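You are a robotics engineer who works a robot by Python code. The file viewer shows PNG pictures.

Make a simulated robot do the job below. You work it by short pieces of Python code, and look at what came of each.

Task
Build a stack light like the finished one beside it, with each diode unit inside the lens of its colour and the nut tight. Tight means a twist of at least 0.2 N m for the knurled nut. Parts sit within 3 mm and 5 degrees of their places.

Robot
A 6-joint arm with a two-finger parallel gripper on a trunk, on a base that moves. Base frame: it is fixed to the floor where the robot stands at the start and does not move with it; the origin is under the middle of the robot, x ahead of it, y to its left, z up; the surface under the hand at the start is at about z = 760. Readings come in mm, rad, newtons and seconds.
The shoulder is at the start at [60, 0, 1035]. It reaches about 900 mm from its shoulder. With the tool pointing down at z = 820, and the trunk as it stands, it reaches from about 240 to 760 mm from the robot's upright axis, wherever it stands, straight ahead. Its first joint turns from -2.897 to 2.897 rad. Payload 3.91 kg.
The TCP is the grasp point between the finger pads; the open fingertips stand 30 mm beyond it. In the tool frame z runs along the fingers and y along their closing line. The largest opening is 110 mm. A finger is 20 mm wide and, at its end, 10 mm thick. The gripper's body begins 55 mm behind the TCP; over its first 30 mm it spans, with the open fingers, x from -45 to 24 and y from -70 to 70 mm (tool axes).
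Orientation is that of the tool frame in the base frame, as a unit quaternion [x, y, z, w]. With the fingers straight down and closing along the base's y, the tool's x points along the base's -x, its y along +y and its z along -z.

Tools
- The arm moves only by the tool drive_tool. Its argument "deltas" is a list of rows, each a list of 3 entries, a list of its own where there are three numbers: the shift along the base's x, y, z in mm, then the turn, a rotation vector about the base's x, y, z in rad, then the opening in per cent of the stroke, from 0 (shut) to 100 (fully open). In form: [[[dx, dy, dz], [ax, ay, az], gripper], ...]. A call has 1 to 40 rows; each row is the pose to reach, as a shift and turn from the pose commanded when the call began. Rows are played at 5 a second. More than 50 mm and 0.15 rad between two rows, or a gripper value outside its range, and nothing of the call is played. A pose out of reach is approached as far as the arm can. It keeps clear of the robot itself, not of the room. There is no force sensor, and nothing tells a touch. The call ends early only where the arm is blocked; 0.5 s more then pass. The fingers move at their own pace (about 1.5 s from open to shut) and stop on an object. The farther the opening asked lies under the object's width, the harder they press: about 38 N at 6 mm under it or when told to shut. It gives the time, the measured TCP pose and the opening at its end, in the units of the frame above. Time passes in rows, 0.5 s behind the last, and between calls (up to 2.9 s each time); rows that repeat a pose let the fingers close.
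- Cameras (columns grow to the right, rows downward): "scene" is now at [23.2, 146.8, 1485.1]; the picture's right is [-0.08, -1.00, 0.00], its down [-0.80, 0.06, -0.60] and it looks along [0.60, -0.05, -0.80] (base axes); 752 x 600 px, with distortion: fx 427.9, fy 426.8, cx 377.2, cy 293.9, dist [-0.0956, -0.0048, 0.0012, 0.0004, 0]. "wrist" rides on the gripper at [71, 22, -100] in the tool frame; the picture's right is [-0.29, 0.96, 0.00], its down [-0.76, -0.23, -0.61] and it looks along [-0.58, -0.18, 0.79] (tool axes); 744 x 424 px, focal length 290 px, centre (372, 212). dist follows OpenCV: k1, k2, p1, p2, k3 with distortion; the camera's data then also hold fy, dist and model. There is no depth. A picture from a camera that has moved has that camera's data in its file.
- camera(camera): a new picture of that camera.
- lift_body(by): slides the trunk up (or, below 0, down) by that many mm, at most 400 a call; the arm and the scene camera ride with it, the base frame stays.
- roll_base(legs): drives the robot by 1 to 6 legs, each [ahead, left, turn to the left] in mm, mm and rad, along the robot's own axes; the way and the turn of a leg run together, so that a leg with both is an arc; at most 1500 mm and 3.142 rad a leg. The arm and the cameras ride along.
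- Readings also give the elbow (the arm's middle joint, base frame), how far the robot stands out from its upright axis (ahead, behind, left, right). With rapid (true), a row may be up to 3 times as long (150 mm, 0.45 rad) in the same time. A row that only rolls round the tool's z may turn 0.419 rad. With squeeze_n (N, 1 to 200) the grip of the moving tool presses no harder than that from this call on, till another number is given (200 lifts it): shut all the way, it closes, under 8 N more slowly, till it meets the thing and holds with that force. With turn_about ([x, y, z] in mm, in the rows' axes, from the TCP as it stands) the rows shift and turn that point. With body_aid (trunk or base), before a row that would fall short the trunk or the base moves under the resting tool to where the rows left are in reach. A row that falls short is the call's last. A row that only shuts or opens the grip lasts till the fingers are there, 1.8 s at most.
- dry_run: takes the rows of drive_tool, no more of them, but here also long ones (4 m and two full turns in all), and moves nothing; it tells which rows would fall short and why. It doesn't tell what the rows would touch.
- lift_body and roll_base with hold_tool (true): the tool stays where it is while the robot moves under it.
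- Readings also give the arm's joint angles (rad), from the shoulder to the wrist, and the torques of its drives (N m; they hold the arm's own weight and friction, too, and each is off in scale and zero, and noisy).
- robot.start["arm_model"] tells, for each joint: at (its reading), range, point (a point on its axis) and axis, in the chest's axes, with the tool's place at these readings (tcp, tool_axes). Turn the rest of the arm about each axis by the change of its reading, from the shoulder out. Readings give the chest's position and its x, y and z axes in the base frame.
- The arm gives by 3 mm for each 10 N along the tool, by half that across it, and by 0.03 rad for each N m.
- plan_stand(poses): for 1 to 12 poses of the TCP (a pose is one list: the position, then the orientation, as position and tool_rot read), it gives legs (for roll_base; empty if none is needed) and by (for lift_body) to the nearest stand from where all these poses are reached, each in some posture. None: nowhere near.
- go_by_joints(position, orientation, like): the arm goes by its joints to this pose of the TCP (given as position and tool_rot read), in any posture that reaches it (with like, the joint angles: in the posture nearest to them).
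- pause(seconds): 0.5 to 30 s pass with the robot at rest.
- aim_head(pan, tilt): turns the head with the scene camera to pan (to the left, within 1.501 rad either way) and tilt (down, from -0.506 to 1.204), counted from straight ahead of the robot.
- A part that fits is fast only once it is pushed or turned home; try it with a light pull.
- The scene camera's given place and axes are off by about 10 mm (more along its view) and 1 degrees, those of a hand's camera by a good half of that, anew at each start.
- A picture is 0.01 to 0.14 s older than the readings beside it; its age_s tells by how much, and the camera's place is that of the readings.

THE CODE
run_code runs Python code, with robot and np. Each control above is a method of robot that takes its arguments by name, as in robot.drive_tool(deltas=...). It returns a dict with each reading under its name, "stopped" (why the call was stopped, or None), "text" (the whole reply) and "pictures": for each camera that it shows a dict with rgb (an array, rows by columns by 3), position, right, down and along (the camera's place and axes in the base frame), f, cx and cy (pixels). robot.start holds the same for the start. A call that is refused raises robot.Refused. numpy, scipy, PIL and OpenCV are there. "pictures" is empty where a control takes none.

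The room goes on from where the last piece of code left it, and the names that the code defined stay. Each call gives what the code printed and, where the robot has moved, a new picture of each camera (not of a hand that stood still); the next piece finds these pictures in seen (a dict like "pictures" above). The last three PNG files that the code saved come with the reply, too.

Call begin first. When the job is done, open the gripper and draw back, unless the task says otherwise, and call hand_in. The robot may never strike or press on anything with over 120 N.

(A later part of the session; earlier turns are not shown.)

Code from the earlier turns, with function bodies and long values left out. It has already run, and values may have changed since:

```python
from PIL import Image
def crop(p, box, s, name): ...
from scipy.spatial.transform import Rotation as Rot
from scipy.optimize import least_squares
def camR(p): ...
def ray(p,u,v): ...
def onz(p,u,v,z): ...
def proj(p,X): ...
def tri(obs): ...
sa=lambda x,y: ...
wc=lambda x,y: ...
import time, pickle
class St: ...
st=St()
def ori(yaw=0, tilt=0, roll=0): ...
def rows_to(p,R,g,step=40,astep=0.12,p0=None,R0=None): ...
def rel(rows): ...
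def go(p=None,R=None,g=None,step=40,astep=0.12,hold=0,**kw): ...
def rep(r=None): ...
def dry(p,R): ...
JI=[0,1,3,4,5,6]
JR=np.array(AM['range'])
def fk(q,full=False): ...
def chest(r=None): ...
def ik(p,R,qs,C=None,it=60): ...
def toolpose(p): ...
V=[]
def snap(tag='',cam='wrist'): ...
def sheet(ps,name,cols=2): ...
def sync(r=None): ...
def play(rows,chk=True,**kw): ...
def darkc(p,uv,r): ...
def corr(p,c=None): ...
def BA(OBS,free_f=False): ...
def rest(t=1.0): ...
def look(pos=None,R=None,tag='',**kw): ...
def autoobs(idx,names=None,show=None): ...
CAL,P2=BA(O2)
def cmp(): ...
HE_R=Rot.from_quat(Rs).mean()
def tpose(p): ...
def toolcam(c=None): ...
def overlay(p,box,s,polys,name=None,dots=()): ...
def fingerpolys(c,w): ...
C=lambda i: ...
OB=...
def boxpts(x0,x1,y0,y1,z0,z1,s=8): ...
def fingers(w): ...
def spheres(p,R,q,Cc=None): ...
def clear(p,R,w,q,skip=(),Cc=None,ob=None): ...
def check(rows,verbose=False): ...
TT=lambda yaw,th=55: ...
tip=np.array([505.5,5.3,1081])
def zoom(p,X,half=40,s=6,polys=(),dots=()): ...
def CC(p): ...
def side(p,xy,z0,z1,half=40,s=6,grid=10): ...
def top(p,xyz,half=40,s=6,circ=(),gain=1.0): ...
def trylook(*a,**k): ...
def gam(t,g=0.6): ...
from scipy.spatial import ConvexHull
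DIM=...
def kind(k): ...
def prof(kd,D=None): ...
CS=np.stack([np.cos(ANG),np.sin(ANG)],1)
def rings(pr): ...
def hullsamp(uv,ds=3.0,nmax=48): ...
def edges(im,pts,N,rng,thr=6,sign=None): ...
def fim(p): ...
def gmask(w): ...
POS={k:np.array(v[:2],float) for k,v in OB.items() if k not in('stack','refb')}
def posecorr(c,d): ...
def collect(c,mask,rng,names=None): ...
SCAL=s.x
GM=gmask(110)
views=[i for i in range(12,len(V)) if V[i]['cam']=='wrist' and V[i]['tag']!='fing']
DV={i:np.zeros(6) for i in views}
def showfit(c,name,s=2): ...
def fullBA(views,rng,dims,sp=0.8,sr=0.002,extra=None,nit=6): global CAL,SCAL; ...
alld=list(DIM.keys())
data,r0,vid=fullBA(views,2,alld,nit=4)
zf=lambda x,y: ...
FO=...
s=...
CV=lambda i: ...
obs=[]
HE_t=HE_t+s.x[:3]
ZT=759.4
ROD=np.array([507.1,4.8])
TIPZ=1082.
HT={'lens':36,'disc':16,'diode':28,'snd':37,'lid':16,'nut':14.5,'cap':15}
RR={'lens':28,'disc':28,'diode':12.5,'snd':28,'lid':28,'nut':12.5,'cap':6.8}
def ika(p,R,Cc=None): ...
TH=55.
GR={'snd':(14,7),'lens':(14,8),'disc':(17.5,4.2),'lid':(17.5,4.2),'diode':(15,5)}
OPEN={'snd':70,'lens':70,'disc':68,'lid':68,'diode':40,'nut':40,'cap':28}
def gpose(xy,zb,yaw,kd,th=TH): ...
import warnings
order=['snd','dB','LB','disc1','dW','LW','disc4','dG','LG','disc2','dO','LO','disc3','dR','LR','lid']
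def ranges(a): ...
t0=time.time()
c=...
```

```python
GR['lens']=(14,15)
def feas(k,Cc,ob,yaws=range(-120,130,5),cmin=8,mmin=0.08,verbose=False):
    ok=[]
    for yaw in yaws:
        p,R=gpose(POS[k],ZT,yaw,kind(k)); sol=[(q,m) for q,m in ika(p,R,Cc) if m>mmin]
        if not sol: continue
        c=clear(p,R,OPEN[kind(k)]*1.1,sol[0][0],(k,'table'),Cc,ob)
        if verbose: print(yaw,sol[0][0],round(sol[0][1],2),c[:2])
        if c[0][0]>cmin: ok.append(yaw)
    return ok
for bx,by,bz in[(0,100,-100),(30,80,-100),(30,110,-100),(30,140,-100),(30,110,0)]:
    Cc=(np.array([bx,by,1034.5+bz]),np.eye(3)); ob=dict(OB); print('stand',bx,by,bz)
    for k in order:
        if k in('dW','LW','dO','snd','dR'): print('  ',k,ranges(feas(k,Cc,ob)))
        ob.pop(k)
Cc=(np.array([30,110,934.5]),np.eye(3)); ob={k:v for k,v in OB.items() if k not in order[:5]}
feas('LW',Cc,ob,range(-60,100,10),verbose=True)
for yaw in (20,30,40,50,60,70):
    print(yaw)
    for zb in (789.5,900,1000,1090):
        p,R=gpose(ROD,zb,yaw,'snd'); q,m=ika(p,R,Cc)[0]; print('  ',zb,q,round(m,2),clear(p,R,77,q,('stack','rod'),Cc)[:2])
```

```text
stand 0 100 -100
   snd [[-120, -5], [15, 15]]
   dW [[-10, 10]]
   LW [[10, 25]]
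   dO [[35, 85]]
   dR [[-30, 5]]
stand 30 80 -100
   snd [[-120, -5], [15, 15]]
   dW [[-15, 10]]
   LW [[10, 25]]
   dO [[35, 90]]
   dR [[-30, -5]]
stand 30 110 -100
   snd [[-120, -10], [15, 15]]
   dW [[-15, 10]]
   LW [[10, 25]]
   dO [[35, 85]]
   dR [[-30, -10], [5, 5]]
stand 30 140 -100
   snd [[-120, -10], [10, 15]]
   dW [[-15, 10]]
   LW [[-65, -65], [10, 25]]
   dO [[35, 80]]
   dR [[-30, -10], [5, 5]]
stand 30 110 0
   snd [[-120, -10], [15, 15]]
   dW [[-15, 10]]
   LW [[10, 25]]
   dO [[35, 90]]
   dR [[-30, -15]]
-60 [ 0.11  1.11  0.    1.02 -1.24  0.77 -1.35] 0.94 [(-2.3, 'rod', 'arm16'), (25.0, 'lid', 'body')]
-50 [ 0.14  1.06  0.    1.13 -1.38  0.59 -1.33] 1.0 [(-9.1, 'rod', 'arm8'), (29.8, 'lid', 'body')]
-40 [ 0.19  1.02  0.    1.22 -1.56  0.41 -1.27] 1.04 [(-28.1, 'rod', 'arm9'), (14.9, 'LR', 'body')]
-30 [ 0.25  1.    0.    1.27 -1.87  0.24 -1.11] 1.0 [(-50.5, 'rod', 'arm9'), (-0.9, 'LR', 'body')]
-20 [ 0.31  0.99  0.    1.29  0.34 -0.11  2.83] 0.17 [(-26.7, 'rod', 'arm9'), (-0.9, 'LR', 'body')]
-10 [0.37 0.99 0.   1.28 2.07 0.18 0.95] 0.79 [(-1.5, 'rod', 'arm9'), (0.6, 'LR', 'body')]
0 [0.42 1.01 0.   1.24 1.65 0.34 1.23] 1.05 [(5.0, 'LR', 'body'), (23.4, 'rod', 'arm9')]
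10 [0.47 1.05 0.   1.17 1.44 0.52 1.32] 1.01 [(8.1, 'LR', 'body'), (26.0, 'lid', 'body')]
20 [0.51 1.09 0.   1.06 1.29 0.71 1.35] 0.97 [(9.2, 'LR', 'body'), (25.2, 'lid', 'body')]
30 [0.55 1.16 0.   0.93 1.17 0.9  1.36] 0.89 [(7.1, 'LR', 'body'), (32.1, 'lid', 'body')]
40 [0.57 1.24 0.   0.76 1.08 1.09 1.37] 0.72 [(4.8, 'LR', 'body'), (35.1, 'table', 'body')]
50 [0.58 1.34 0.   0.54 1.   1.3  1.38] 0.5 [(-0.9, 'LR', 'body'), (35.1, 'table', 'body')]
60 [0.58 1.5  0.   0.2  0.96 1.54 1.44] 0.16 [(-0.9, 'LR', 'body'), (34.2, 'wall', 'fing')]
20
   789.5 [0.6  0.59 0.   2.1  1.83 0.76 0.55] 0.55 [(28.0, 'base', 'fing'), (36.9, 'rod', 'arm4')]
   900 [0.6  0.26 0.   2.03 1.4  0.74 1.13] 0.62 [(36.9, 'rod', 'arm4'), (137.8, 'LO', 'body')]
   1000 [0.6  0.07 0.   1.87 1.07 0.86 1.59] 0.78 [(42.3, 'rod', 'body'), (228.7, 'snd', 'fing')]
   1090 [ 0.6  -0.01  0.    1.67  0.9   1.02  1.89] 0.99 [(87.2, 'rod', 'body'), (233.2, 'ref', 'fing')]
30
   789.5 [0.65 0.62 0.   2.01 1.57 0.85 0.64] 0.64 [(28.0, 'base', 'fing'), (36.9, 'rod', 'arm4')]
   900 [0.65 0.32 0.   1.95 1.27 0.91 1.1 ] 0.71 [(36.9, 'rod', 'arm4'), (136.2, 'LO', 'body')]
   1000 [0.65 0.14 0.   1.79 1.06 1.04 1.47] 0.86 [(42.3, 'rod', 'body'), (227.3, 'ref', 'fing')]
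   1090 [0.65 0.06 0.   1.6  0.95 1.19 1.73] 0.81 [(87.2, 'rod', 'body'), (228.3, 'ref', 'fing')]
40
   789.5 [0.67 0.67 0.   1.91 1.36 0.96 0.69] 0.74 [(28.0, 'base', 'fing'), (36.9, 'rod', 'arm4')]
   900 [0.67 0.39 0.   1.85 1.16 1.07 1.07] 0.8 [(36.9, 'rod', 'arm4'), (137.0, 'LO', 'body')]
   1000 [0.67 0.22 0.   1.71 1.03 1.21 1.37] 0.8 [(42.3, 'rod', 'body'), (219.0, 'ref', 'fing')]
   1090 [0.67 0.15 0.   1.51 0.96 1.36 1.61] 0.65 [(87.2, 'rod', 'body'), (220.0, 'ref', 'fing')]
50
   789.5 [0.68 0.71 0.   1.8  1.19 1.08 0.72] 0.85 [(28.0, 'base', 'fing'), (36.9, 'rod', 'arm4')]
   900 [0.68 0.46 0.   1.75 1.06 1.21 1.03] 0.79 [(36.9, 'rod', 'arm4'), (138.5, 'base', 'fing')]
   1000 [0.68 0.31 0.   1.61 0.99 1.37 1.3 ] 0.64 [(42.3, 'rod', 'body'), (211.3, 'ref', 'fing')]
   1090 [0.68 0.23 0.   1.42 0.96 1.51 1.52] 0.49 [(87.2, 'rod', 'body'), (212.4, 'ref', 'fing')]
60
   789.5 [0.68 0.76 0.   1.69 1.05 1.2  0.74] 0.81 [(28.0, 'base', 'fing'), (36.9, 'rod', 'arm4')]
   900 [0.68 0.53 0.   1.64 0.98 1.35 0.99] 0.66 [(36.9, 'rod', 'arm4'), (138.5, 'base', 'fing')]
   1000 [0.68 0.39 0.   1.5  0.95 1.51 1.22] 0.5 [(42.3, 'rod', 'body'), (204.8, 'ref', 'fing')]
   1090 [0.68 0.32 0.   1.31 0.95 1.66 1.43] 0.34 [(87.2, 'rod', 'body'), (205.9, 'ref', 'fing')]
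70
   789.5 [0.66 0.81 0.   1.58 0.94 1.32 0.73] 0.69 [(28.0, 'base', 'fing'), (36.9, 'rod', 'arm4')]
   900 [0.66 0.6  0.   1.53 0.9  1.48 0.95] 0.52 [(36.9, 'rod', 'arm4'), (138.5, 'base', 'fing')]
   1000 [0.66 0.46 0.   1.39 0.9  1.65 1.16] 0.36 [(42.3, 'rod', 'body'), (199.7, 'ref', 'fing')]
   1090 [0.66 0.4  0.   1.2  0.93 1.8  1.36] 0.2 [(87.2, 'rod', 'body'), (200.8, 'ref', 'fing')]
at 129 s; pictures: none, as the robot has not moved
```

```python
go([420,-220,1200],TT(60,55)); rep()
r=robot.roll_base(legs=[[25,110,0]]); print(r['text'])
r=robot.lift_body(by=-50); print(r['text'])
r=robot.aim_head(pan=-0.12,tilt=0.85)
rest(1); sync(); rep()
w=snap('afterbase'); s=snap('afterbase','scene')
showfit(CC(w),'a.png'); showfit(CC(s),'b.png');
```

```text
t 130.9 pos [ 422.4 -220.8 1204.5] err [ 2.4 -0.8  4.5] rerr [ 3.69 -1.32 -5.46] w 109.9 
  q [0.918, 0.436, 0.0, 1.211, 0.906, 1.843, 1.278] tq [0.33, -12.51, 0.1, -6.87, 0.9, 0.3, -0.08] trunk [-475.0, 115.0]
time_s: 132.4
position: [450.0, -110.4, 1203.9]
tool_rot: [0.769, 0.441, 0.401, -0.23]
gripper_width: 109.9
joint angles: [0.918, 0.436, 0.0, 1.21, 0.906, 1.841, 1.278]
joint torques: [-0.35, -13.24, 0.12, -6.52, 0.81, 0.23, -0.05]
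elbow: [164.3, 8.1, 1380.3]
trunk travel left (down, up): [-475.0, 115.0]
robot x, y, heading: [28.3, 109.1, -0.004]
stands out: [496.0, 296.0, 296.0, 429.0]
chest position: [25.8, 110.3, 1035.0]
chest axes: [[1.0, -0.0016, -0.0004], [0.0016, 1.0, 0.0002], [0.0004, -0.0002, 1.0]]
head pan, tilt: [-0.075, 0.927]
time_s: 133.6
position: [448.4, -112.2, 1154.8]
tool_rot: [0.769, 0.441, 0.401, -0.23]
gripper_width: 109.9
joint angles: [0.918, 0.438, 0.0, 1.213, 0.904, 1.84, 1.272]
joint torques: [-0.05, -12.29, 0.11, -6.5, 0.77, 0.18, -0.08]
elbow: [162.2, 10.2, 1331.2]
trunk travel left (down, up): [-425.0, 165.0]
robot x, y, heading: [28.3, 109.1, -0.004]
stands out: [495.0, 296.0, 296.0, 430.0]
chest position: [26.2, 110.4, 985.4]
chest axes: [[1.0, -0.0017, -0.0003], [0.0017, 1.0, 0.0003], [0.0003, -0.0003, 1.0]]
head pan, tilt: [-0.075, 0.927]
t 135.6 pos [ 448.4 -112.2 1154.5] err [0. 0. 0.] rerr [0. 0. 0.] w 109.9 
  q [0.918, 0.438, 0.0, 1.215, 0.904, 1.84, 1.272] tq [-0.08, -12.83, 0.13, -6.78, 0.82, 0.27, -0.03] trunk [-425.0, 165.0]
at 136 s; pictures: scene, wrist, a.png, b.png
```

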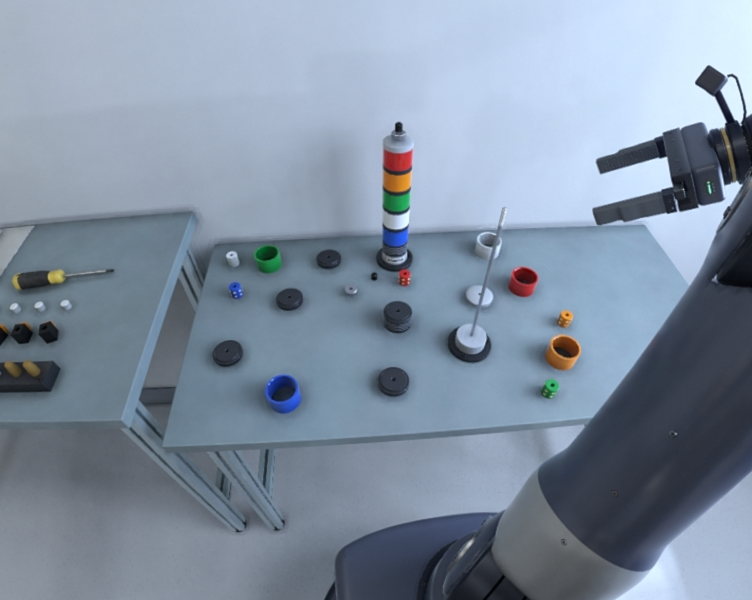

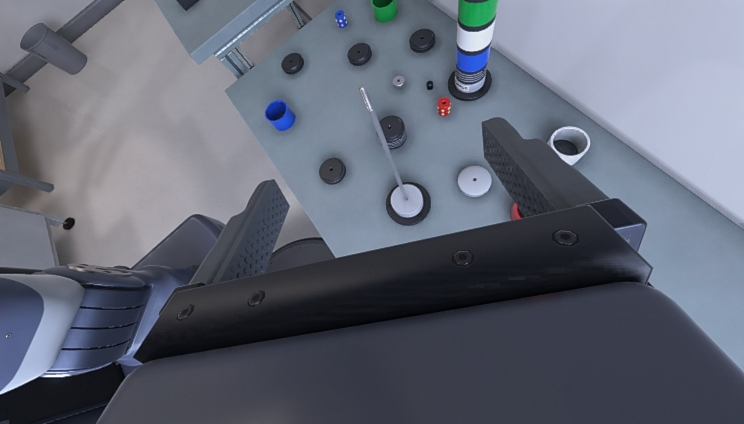

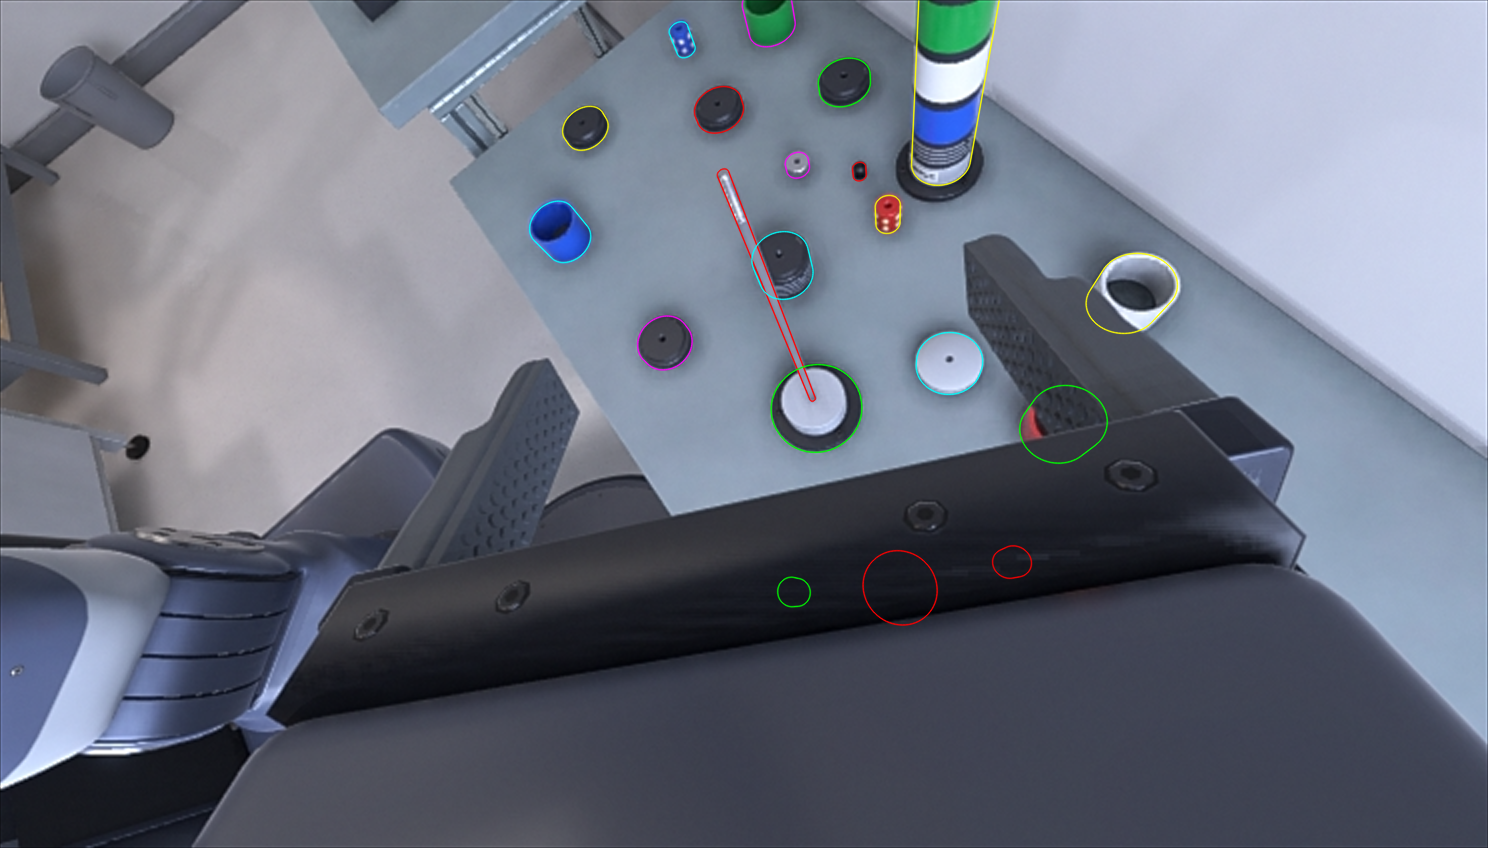

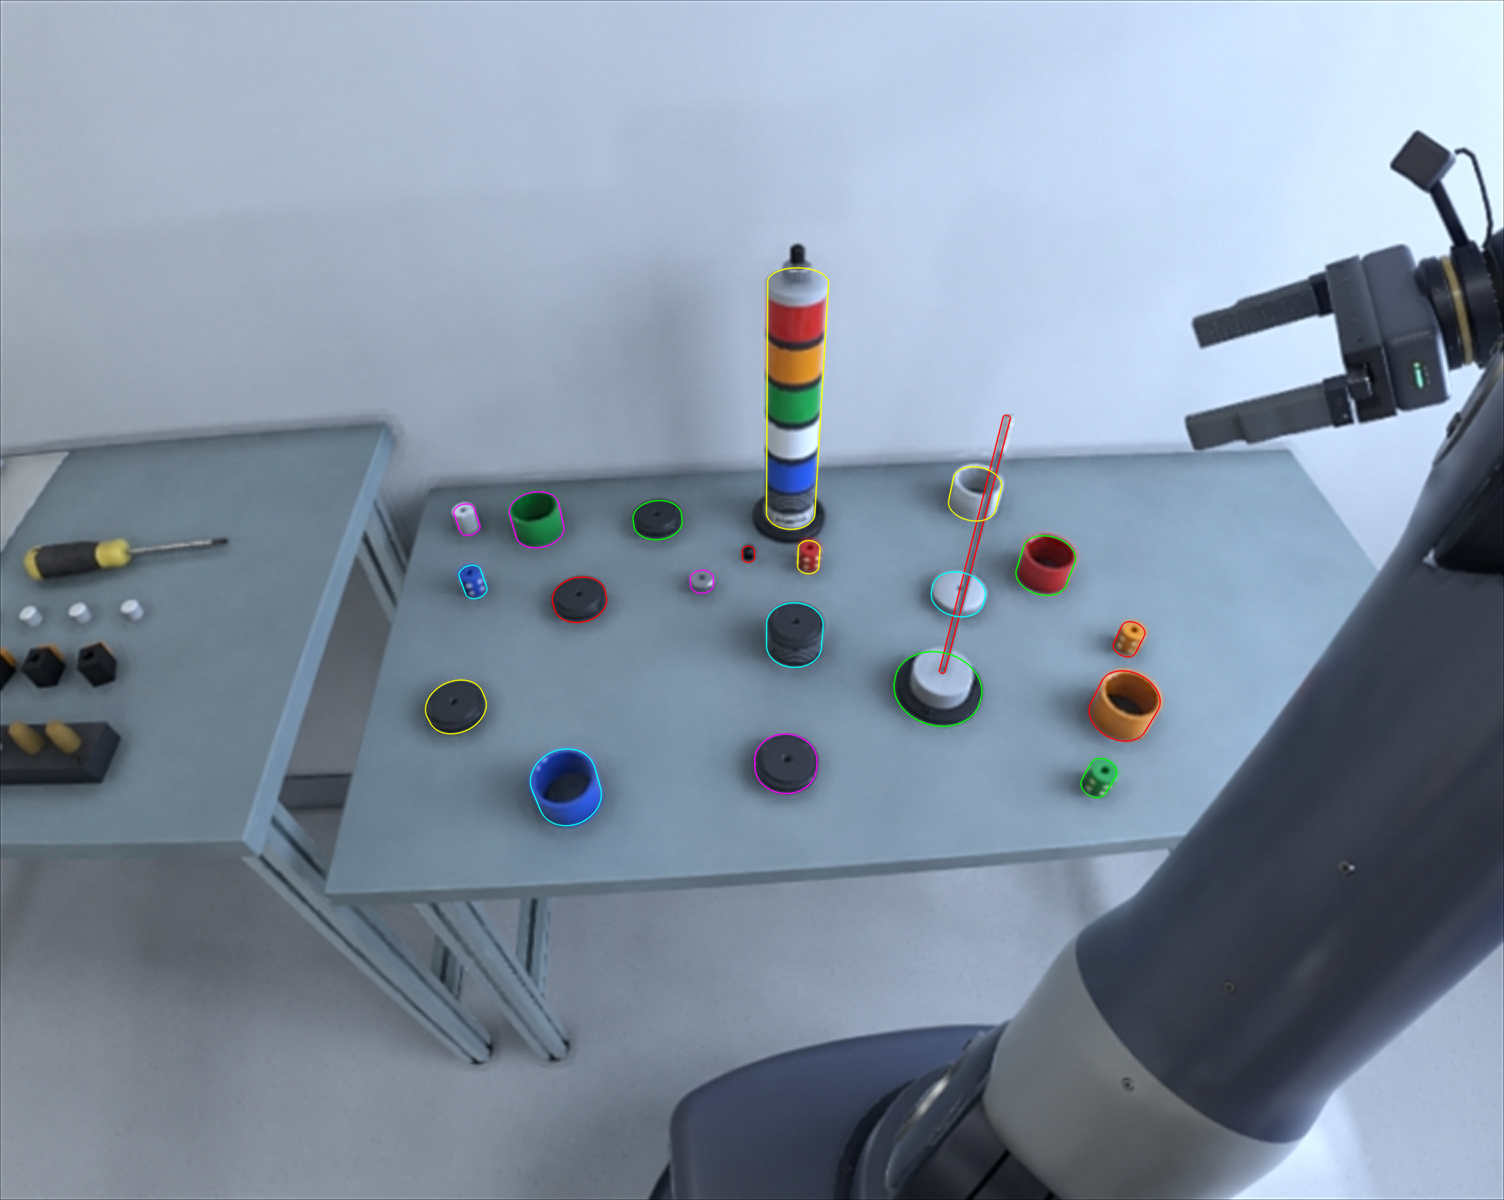

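```python
YP=50.
def fkpose(r):
    p,R=fk(r['joint angles']); cp,cR=chest(r); return cR@p+cp,Rot.from_matrix(cR@R)
def errs(p):
    tp,tR=tpose(p); fp,fR=fkpose(p['rd']); rp,rR=toolpose(p)
    return np.r_[tp-st.p,(tR*st.R.inv()).as_rotvec()*1000,fp-st.p,(fR*st.R.inv()).as_rotvec()*1000,rp-st.p]
def tipfit(c,X,rng=3):
    # outline of the rod's top 25 mm, fitted in x,y with the tip height fixed
    X=np.array(X,float); im=fim(c)
    for it in range(4):
        RG=rings([(2.3,0),(2.95,-.7),(2.95,-28)]); a,b,t,pts,N,P=hullsamp(proj(c,RG+X),1.0,90)
        Q=RG[a]*(1-t[:,None])+RG[b]*t[:,None]; m=Q[:,2]>-22
        e,ok,G=edges(im,pts[m],N[m],rng if it<2 else 1.5,thr=4); Q=Q[m][ok]; N=N[m][ok]; e=e[ok]
        s=least_squares(lambda x:((proj(c,Q+np.r_[x[:2],X[2]])-e)*N).sum(1)-x[2],np.r_[X[:2],0],loss='cauchy',f_scale=0.3); X[:2]=s.x[:2]
    return X,s.x[2],np.median(np.abs(s.fun))
E=[];T=[];n=len(V)
p0,R0=gpose(ROD,TIPZ+8,YP,'disc')
rng_=np.random.default_rng(0)
for i in range(8):
    d=np.r_[rng_.uniform(-6,6,2),0] if i>1 else np.zeros(3)
    go(p0+d+[0,0,25],R0); p=look(p0+d,R0,'reh',step=10); E.append(errs(p))
    X,o,mad=tipfit(CC(p),np.r_[ROD,TIPZ]); print(E[-1].round(1),X,round(o,2),round(mad,2))
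    T.append(zoom(p,X,25,7,dots=[proj(CC(p),X)]))
E=np.array(E); print(E.mean(0)); print(E.std(0))
sheet(T,'a.png',4)
```

```text
[-0.4  1.7 -3.9  2.6  1.3 -3.2  0.8  3.3 -2.8  2.4  3.2 -5.4  0.6  3.2 -0.2] [ 508.59    9.56 1082.  ] 0.22 0.36
[-0.9  1.9 -1.   3.6  3.  -3.1  0.3  2.  -1.   3.4  2.1 -4.3  0.7  1.6 -0.1] [ 507.59    4.78 1082.  ] 1.04 0.15
[ 0.8  2.7 -0.8  3.7  4.5 -5.5  2.3  1.7 -0.7  3.2  2.9 -4.8  2.4  1.2  0.2] [ 507.24    5.36 1082.  ] 1.0 0.08
[ 0.9  2.3 -3.4  2.9  1.8 -4.3  0.8  3.2 -0.9  2.9  2.  -3.6  1.1  2.9 -0.4] [ 507.49    3.11 1082.  ] 0.14 0.14
[-0.3  2.  -2.9  2.8  1.5 -4.2  0.2  2.  -1.   2.6  1.5 -2.5  0.4  2.2 -0.6] [ 507.97    5.02 1082.  ] 1.01 0.1
[-0.9  1.6 -2.2  4.   2.5 -2.3  1.   1.9 -1.2  2.   2.4 -3.3  0.4  1.  -0.1] [ 506.79    4.67 1082.  ] 0.89 0.17
[-1.4  0.9 -0.7  3.6  2.3 -2.8 -0.3  1.3 -1.1  4.2  2.5 -4.6 -0.1  0.9  0. ] [ 508.26    5.68 1082.  ] 0.79 0.21
[-1.5  1.3 -0.8  2.1  2.9 -3.8 -0.7  1.5 -0.1  2.2  2.1 -2.8 -1.   2.4  1.4] [ 507.76    4.61 1082.  ] 0.97 0.12
[-0.46  1.81 -1.98  3.17  2.46 -3.64  0.55  2.11 -1.1   2.87  2.33 -3.92  0.56  1.91  0.03]
[0.85 0.51 1.24 0.62 0.96 0.95 0.85 0.7  0.72 0.68 0.49 0.96 0.92 0.83 0.57]
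at 158 s; pictures: scene, wrist, a.png
```

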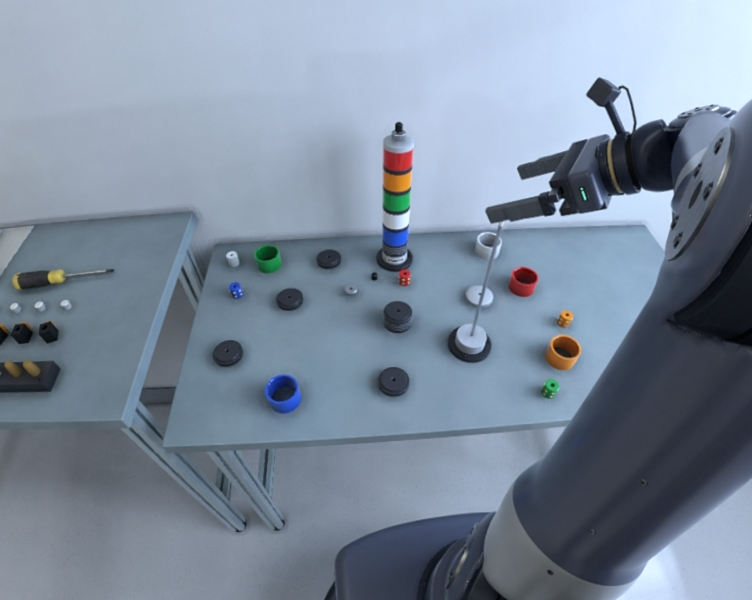

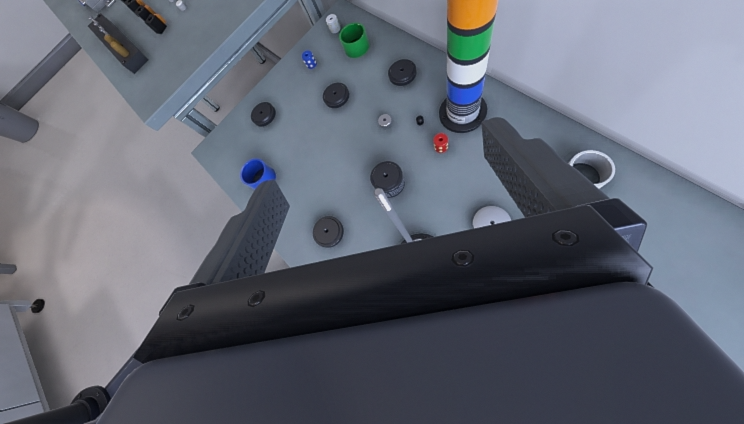

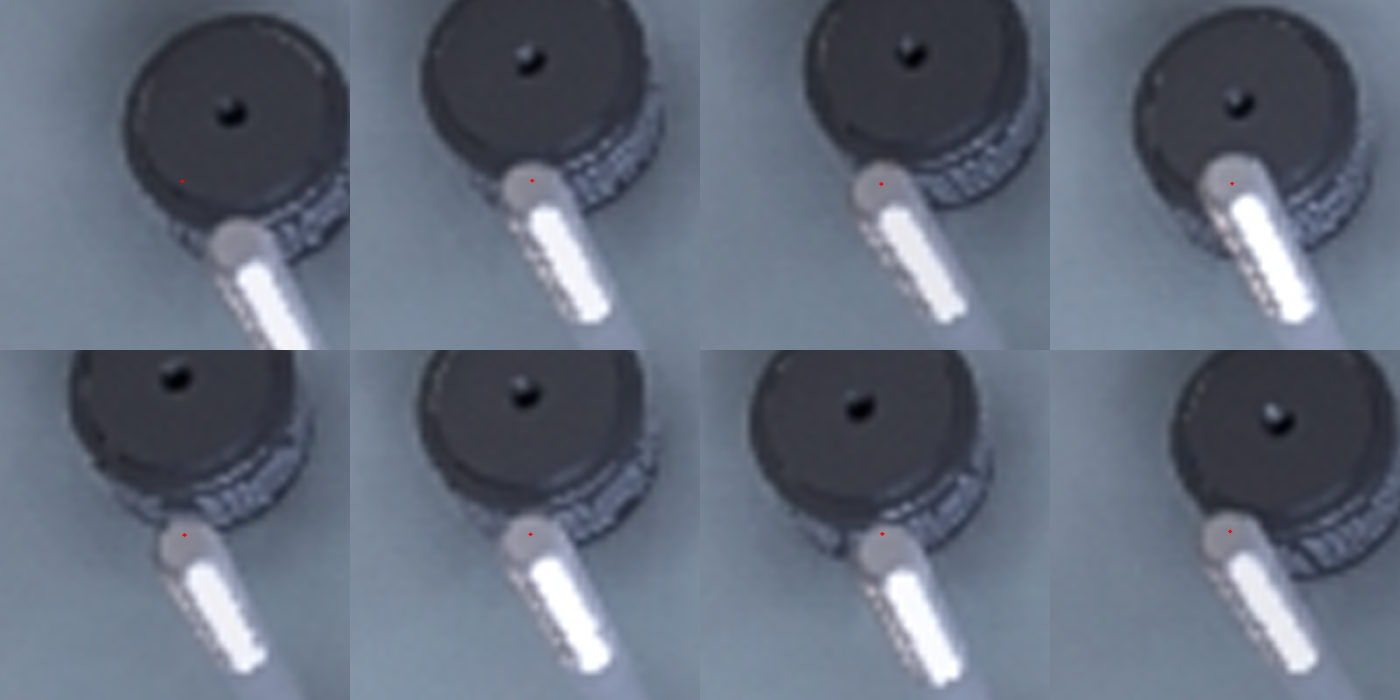

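```python
def camfrom(p,tp,tR):
    M=(tR*HE_R).as_matrix(); q=dict(p); q['position']=tp+tR.apply(HE_t); q['right'],q['down'],q['along']=M.T; return corr(q)
def tipface(c,X,rng=4):
    # far half of the tip's rim plus the rod's sides
    X=np.array(X,float); im=fim(c)
    for it in range(4):
        RG=rings([(2.4,0),(3.0,-.6),(3.0,-28)]); a,b,t,pts,N,P=hullsamp(proj(c,RG+X),1.0,90)
        Q=RG[a]*(1-t[:,None])+RG[b]*t[:,None]; m=Q[:,2]>-2
        e,ok,G=edges(im,pts[m],N[m],rng if it<2 else 1.5,thr=4); Q=Q[m][ok]; N=N[m][ok]; e=e[ok]
        s=least_squares(lambda x:((proj(c,Q+np.r_[x[:2],X[2]])-e)*N).sum(1),X[:2],loss='cauchy',f_scale=0.3); X[:2]=s.x[:2]
    return X,np.median(np.abs(s.fun))
def locate(c,mask,sp=1.0,sr=0.0015,extra=None):
    d6=np.zeros(6)
    for rng in(3,2):
        d=collect(posecorr(c,d6),mask,rng)
        if not d: return c,d6
        X=np.vstack([(rings(prof(kind(k)))+np.r_[POS[k],DIM['ZT']])[a]*(1-t[:,None])+(rings(prof(kind(k)))+np.r_[POS[k],DIM['ZT']])[b]*t[:,None] for k,a,b,t,e,N in d]); Ee=np.vstack([o[4] for o in d]); N=np.vstack([o[5] for o in d])
        def f(x):
            r=((proj(posecorr(c,x),X)-Ee)*N).sum(1); r=np.sign(r)*0.4*np.sqrt(np.log1p((r/0.4)**2))/0.6
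            return np.r_[r,x[:3]/sp,x[3:]/sr]
        d6=least_squares(f,d6,x_scale=[1,1,1,1e-3,1e-3,1e-3]).x
    return posecorr(c,d6),d6
T=[];out=[]
for p in V[n:n+8]:
    c,d6=locate(CC(p),GM); X,mad=tipface(c,np.r_[ROD,TIPZ]); uv=proj(c,X)[0]
    T.append(overlay(p,(uv[0]-15,uv[1]-15,int(uv[0]-15)+30,int(uv[1]-15)+30),11,[proj(c,rings([(2.4,0)])+X)],dots=[uv]))
    rp,rR=toolpose(p); fp,fR=fkpose(p['rd']); tp,tR=tpose(p); o=np.array([-1.14,.1,1.0])
    row=np.r_[X[:2],onz(CC(p),*uv,TIPZ)[:2],onz(camfrom(p,rp+rR.apply(o),rR),*uv,TIPZ)[:2],onz(camfrom(p,fp+fR.apply(o),fR),*uv,TIPZ)[:2]]; out.append(row); print(row,d6[:3],d6[3:]*1000,round(mad,2))
print(np.mean(out,0),np.std(out,0)); sheet(T,'a.png',4)
```

```text
[506.48   3.6  506.66   1.64 508.25   4.03 507.94   3.12] [-0.24  1.65  0.63] [ 0.6   0.63 -1.02] 0.15
[506.74   3.93 506.58   4.06 508.26   3.58 507.72   3.6 ] [ 0.11  0.16 -0.17] [-1.08 -0.16 -1.03] 0.14
[507.03   4.07 506.57   4.64 508.33   2.98 508.08   3.17] [ 0.34 -0.36  0.03] [-1.34 -1.12  0.8 ] 0.22
[506.61   3.7  507.46   2.9  508.02   4.22 507.74   4.33] [-0.99  0.26  1.06] [0.63 0.51 0.04] 0.08
[507.25   3.66 507.83   3.72 508.75   4.29 508.62   3.96] [-0.63 -0.32  0.77] [ 0.09  0.54 -0.4 ] 0.23
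[506.59   3.74 506.12   3.84 507.6    3.35 508.09   3.91] [0.32 0.04 0.12] [-0.79 -0.19 -1.86] 0.23
[506.63   4.   506.8    4.07 508.09   3.77 507.71   3.84] [-0.14  0.36 -0.47] [-1.32  0.08 -1.2 ] 0.24
[506.88   4.11 506.93   3.85 507.7    5.28 507.86   3.74] [-0.14  0.1   0.39] [ 0.04  0.11 -0.68] 0.21
[506.78   3.85 506.87   3.59 508.12   3.94 507.97   3.71] [0.24 0.19 0.51 0.87 0.34 0.66 0.28 0.38]
at 158 s; pictures: a.png
```

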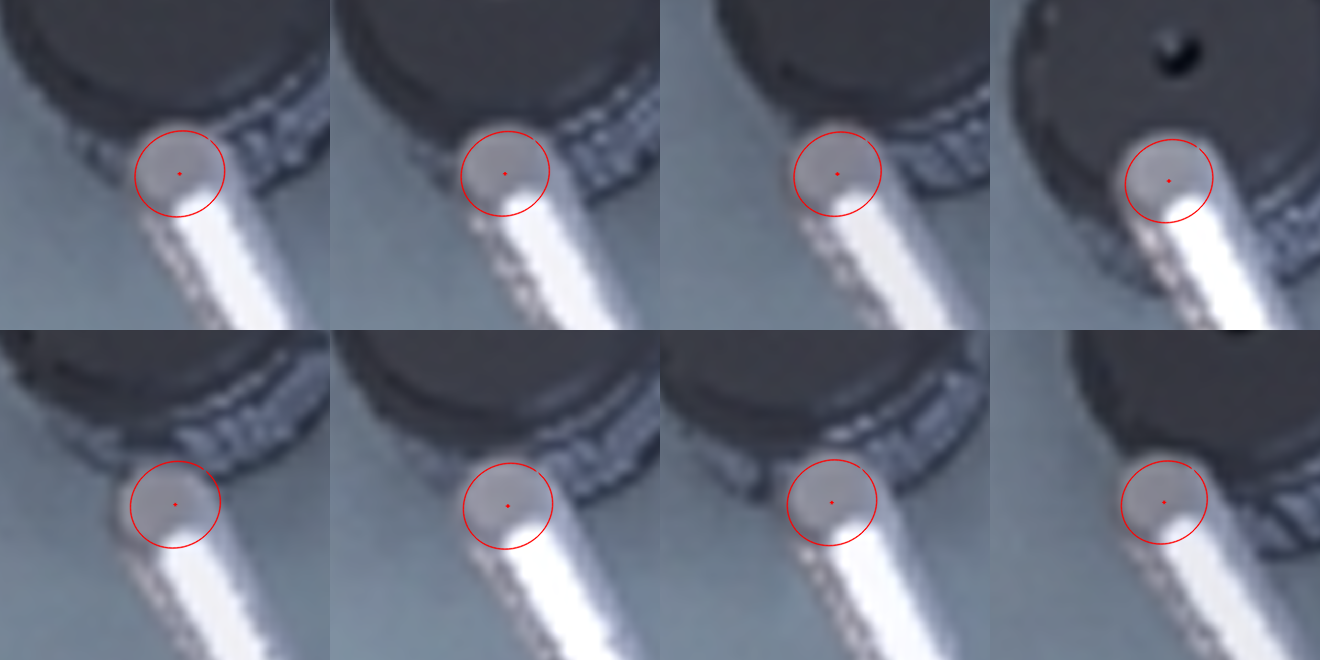

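```python
TIPEST=np.mean(out,0).reshape(4,2)+[0.1,0.3]   # landmarks, camera, position, joints
TOFF=np.array([-1.14,.1,1.0])
st.p=st.p+np.array([-0.45,1.85,-2.2]); st.R=Rot.from_rotvec(np.array([3.0,2.4,-3.8])/1000)*st.R
def poses(p):
    rp,rR=toolpose(p); fp,fR=fkpose(p['rd']); tp,tR=tpose(p)
    return [(tp,tR),(rp+rR.apply(TOFF),rR),(fp+fR.apply(TOFF),fR)]
def fused(p):
    P=poses(p); w=np.array([.35,.3,.35])
    return sum(a*x[0] for a,x in zip(w,P)),Rot.from_quat([x[1].as_quat() for x in P]).mean([.45,.15,.4])
def FC(p): return camfrom(p,*fused(p))
def fitpart(c,kd,X,w,freez=0.0,rngs=(6,3,1.5,1.5),mask=None,pr=None):
    # X: centre of the part's lowest plane; outline fit; freez = prior sd of z (0: fixed)
    X0=np.array(X,float); X=X0.copy(); im=fim(c); RG=rings(pr or prof(kd)); mk=gmask(w) if mask is None else mask
    for rng in rngs:
        a,b,t,pts,N,P=hullsamp(proj(c,RG+X),2.0,120); Q=RG[a]*(1-t[:,None])+RG[b]*t[:,None]
        m=(pts[:,0]>3)&(pts[:,0]<im.shape[1]-4)&(pts[:,1]>3)&(pts[:,1]<im.shape[0]-4)
        m[m]&=mk[pts[m,1].round().astype(int),pts[m,0].round().astype(int)]==0
        e,ok,G=edges(im,pts[m],N[m],rng,thr=5); Q=Q[m][ok]; N=N[m][ok]; e=e[ok]; fs=max(0.35,rng/4)
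        def f(x):
            r=((proj(c,Q+x)-e)*N).sum(1); return np.r_[np.sign(r)*fs*np.sqrt(np.log1p((r/fs)**2))/0.8,(x[2]-X0[2])/max(freez,0.01)]
        X=least_squares(f,X).x
    r=((proj(c,Q+X)-e)*N).sum(1)
    return X,dict(n=len(r),mad=round(float(np.median(np.abs(r))),2),e=e)
TOPC={'snd':lambda:[(22.5,36.5),(3.5,36.5)],'disc':lambda:[(22.5,16),(3.5,16)],'lens':lambda:[(24.6,35.3),(27.6,35.3)],'diode':lambda:[(11.5,27.6),(3.5,27.6)],'lid':lambda:[(3.5,15.5)],'nut':lambda:[(12.2,13.9),(3,13.9)],'cap':lambda:[(4,14.5)]}
def viewfit(c,kd,X,info=None,half=None,px=700):
    uv=proj(c,rings(prof(kd))+X); h=ConvexHull(uv).vertices; m=(uv.min(0)+uv.max(0))/2; half=half or int(np.ptp(uv,axis=0).max()/2+22)
    return overlay(c,(int(m[0]-half),int(m[1]-half),int(m[0]-half)+2*half,int(m[1]-half)+2*half),px/(2*half),[uv[np.r_[h,h[0]]]]+[proj(c,rings([x])+X) for x in TOPC[kd]()],dots=[np.zeros((0,2)),info['e']] if info else ())
def spin(frm,to,g=None):
    # tool vertical: turn from ori(frm) to ori(to) without wrapping
    rows=[]; n=int(np.ceil(abs(to-frm)/8))
    for a in np.linspace(frm,to,n+1)[1:]: rows.append((st.p.copy(),ori(a),st.g if g is None else g))
    return play(rows)
HUB=np.array([450,230,1160.])
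def toB(yaw):   # from the placing family to a yaw right of the radial direction
    go(HUB,TT(50,0)); spin(-130,yaw+180)
go(st.p+[0,0,50]); toB(-50); rep()
k='snd'; print(ranges(feas(k,chest(),OB)))
p,R=gpose(POS[k],ZT,-50,'snd')
go([p[0]-20,p[1]+40,1000],R,g=OPEN['snd'])
w=look(p+[0,0,60],R); rep()
c=FC(w); X,info=fitpart(c,'snd',np.r_[POS[k],ZT],st.last['gripper_width'],1.0); print(X,POS[k],info['n'],info['mad'],fused(w)[0]-st.p)
Image.fromarray(viewfit(c,'snd',X,info)).save('a.png')
```

```text
t 168.0 pos [ 450.1  230.3 1161.9] err [0.1 0.3 1.9] rerr [-2.78  3.5   1.71] w 109.9 
  q [-0.319, 0.209, 0.0, 1.218, -0.002, 1.714, -1.955] tq [0.23, -8.98, 0.03, -7.0, 0.01, -0.11, -0.01] trunk [-425.0, 165.0]
[[-120, -10], [15, 15]]
t 172.7 pos [572.  144.6 854.6] err [0.51 1.2  2.8 ] rerr [-1.1   7.51  4.49] w 76.7 
  q [-0.407, 0.796, 0.0, 1.721, -1.388, 0.918, -0.785] tq [-0.08, -15.26, 0.08, -3.69, -0.49, 0.69, -0.05] trunk [-425.0, 165.0]
[581.5  131.57 759.28] [580.49 132.68] 84 0.13 [0.47 1.77 0.59]
at 173 s; pictures: scene, wrist, a.png
```

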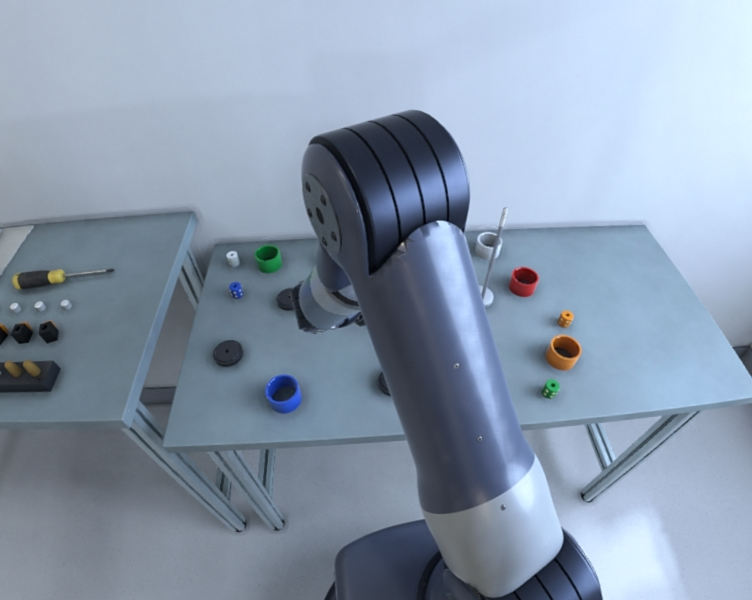

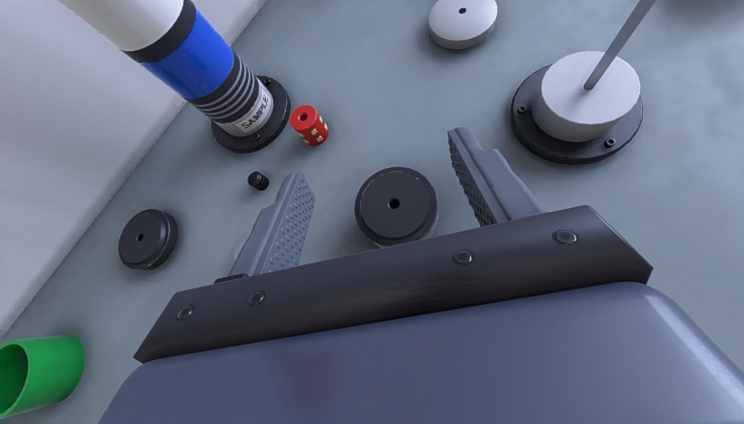

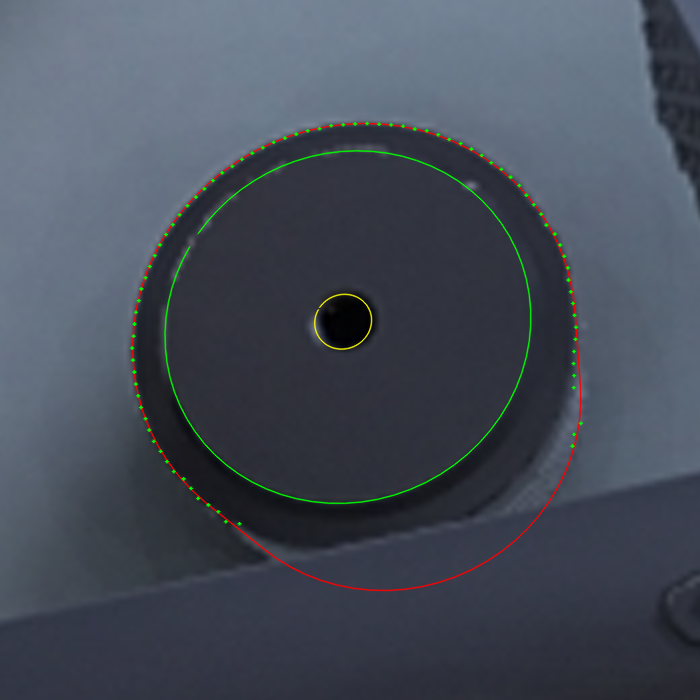

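```python
def perr(w):
    tp,tR=fused(w); return tp-st.p,tR*st.R.inv()
def grasp_down(k,yaw,X,zb=None):
    kd=kind(k); zb=ZT if zb is None else zb; st.skip=(k,'table')
    for dz in (18,0):
        p,R=gpose(X[:2],zb,yaw,kd); ep,eR=perr(V[st.lw])
        w=look(p+[0,0,dz]-ep,eR.inv()*R,'pick',step=10); st.lw=w['i']
        c=FC(w); X,info=fitpart(c,kd,np.r_[X[:2],zb],st.last['gripper_width'],1.0,rngs=(4,2,1.5))
        tp,tR=fused(w); p,R=gpose(X[:2],zb,yaw,kd)
        print(' dz',dz,'part',X,info['n'],info['mad'],'tcp-target',tp-p,'rot',(tR*R.inv()).as_rotvec()*1000)
    return X,c,info
st.lw=w['i']
X,c,info=grasp_down('snd',-50,X)
Image.fromarray(viewfit(c,'snd',X,info)).save('a.png'); rep()
```

```text
dz 18 part [579.8  131.92 759.91] 91 0.11 tcp-target [ 0.92 -2.41 16.74] rot [-2.5  -1.54 -3.72]
 dz 0 part [580.86 131.81 758.8 ] 97 0.22 tcp-target [-0.81 -0.42  1.12] rot [-1.03 -2.24 -3.69]
t 177.4 pos [573.2 141.9 794.1] err [ 2.09 -1.04  1.63] rerr [-6.11  3.5  -3.22] w 76.7 
  q [-0.403, 0.949, 0.0, 1.702, -1.496, 0.906, -0.607] tq [-0.04, -16.42, 0.11, -2.88, -0.38, 0.79, -0.04] trunk [-425.0, 165.0]
at 177 s; pictures: scene, wrist, a.png
```

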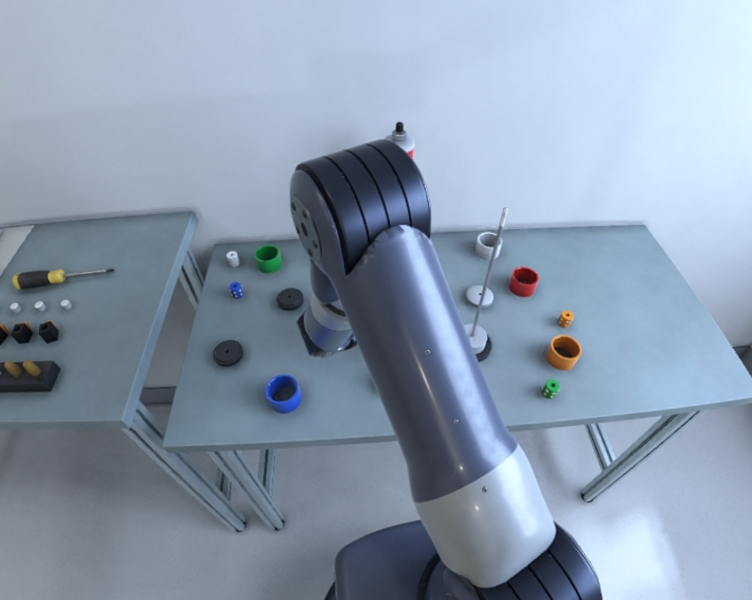

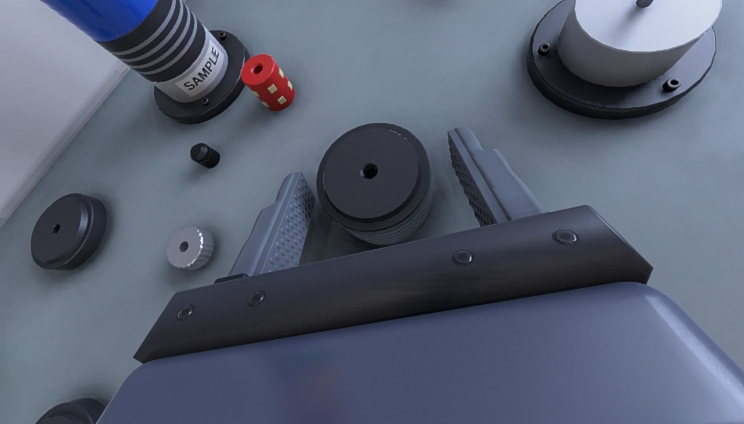

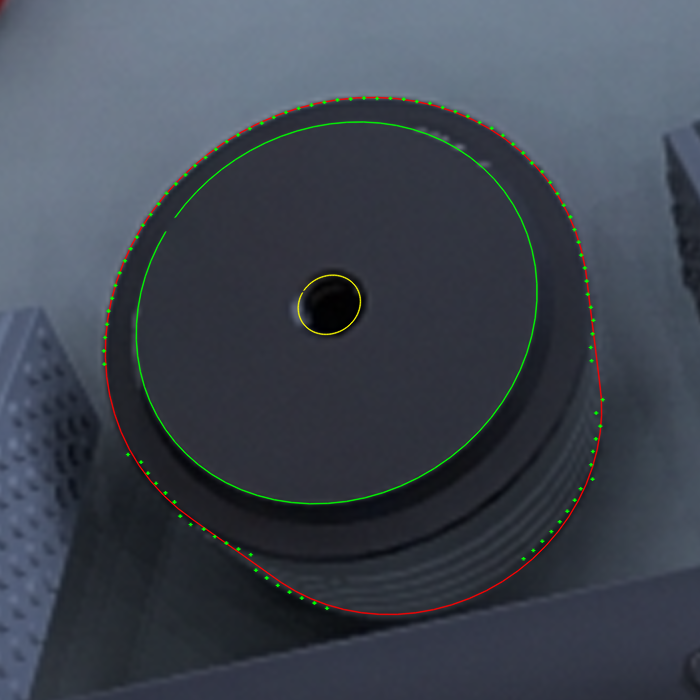

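```python
def grip(N=25,pre=None):
    if pre is not None: go(g=pre/1.1,squeeze_n=N)
    go(g=0,squeeze_n=N); rest(0.5); st.w=st.last['gripper_width']; return st.w
def check(rows,verbose=False):
    q=np.array(st.last['joint angles']); mm=9; worst=(999,)
    for p,R,g in rows:
        q1,e,m=ik(p,R,q)
        if e>1 or m<0.02: raise RuntimeError(f'unreachable {p} q={q1} e={e} m={m}')
        if np.abs(q1-q).max()>0.6: raise RuntimeError(f'joint jump {p} q={q} -> {q1}')
        q=q1; mm=min(mm,m)
        c=clear(np.array(p),R,st.last['gripper_width'] if g==0 else g*1.1,q,st.skip)[0]
        if c<worst: worst=c
        if c[0]<st.minclr: raise RuntimeError(f'clearance {c} at {p}')
        if st.held and st.chkheld:
            Xh=R.apply(st.held['pts'])+p
            for k,(x,y,r,zt) in OB.items():
                if k in st.skip: continue
                d=np.hypot(np.maximum(np.hypot(Xh[:,0]-x,Xh[:,1]-y)-r,0),np.maximum(Xh[:,2]-zt,0)).min()
                if d<4: raise RuntimeError(f'held part near {k} at {p}')
    if verbose: print('q',q,'margin',mm,'clear',worst)
    return q,mm
st.held=None; st.chkheld=True
def sethold(k,X,w,up=None):
    tp,tR=fused(w); kd=kind(k); up=tR.inv().apply([0,0,1]) if up is None else up
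    Xt=tR.inv().apply(X-tp); U=Rot.align_vectors([up],[[0,0,1]])[0]
    pts=np.vstack([np.c_[r*CS[::3],np.full(24,z)] for r in (0,RR[kd]/3,RR[kd]*2/3,RR[kd]) for z in (0,HT[kd]/2,HT[kd])])
    st.held=dict(k=k,kd=kd,X=Xt,up=up,pts=U.apply(pts)+Xt)
def inhand(w,freez=0.5,rngs=(3,2,1.5)):
    H=st.held; tp,tR=fused(w); c=FC(w); X0=tp+tR.apply(H['X'])
    X,info=fitpart(c,H['kd'],X0,st.last['gripper_width'],freez,rngs=rngs)
    print(' in hand',tR.inv().apply(X-tp),'moved',X-X0,info['n'],info['mad'],'w',st.last['gripper_width'])
    return X,c,info
sethold('snd',X,V[st.lw]); print(st.held['X'],st.held['up'])
print(grip(25,60)); w=snap(); X,c,info=inhand(w); a=viewfit(c,'snd',X,info); rep()
OB.pop('snd'); POS.pop('snd')
w=look(st.p+[0,0,40],step=10); X,c,info=inhand(w); rep()
sheet([a,viewfit(c,'snd',X,info)],'a.png')
```

```text
[-19.88  -0.91  31.15] [ 0.82 -0.   -0.57]
55.1
 in hand [-19.4    0.01  30.42] moved [-0.91 -0.34  0.81] 63 0.2 w 55.1
t 179.8 pos [572.8 140.1 793.5] err [ 1.69 -2.84  1.03] rerr [-3.5   7.28  5.15] w 55.1 
  q [-0.4, 0.948, 0.0, 1.705, -1.501, 0.899, -0.613] tq [0.09, -16.58, 0.18, -3.0, -0.45, 0.9, -0.05] trunk [-425.0, 165.0]
 in hand [-19.36   0.04  30.32] moved [-0.97 -0.32  0.9 ] 63 0.13 w 55.1
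t 182.0 pos [571.5 142.9 833. ] err [ 0.39 -0.04  0.53] rerr [-3.5   7.28  5.15] w 55.1 
  q [-0.403, 0.846, 0.0, 1.723, -1.433, 0.909, -0.717] tq [-0.26, -15.91, 0.24, -3.6, -0.53, 0.83, -0.05] trunk [-425.0, 165.0]
at 182 s; pictures: scene, wrist, a.png
```

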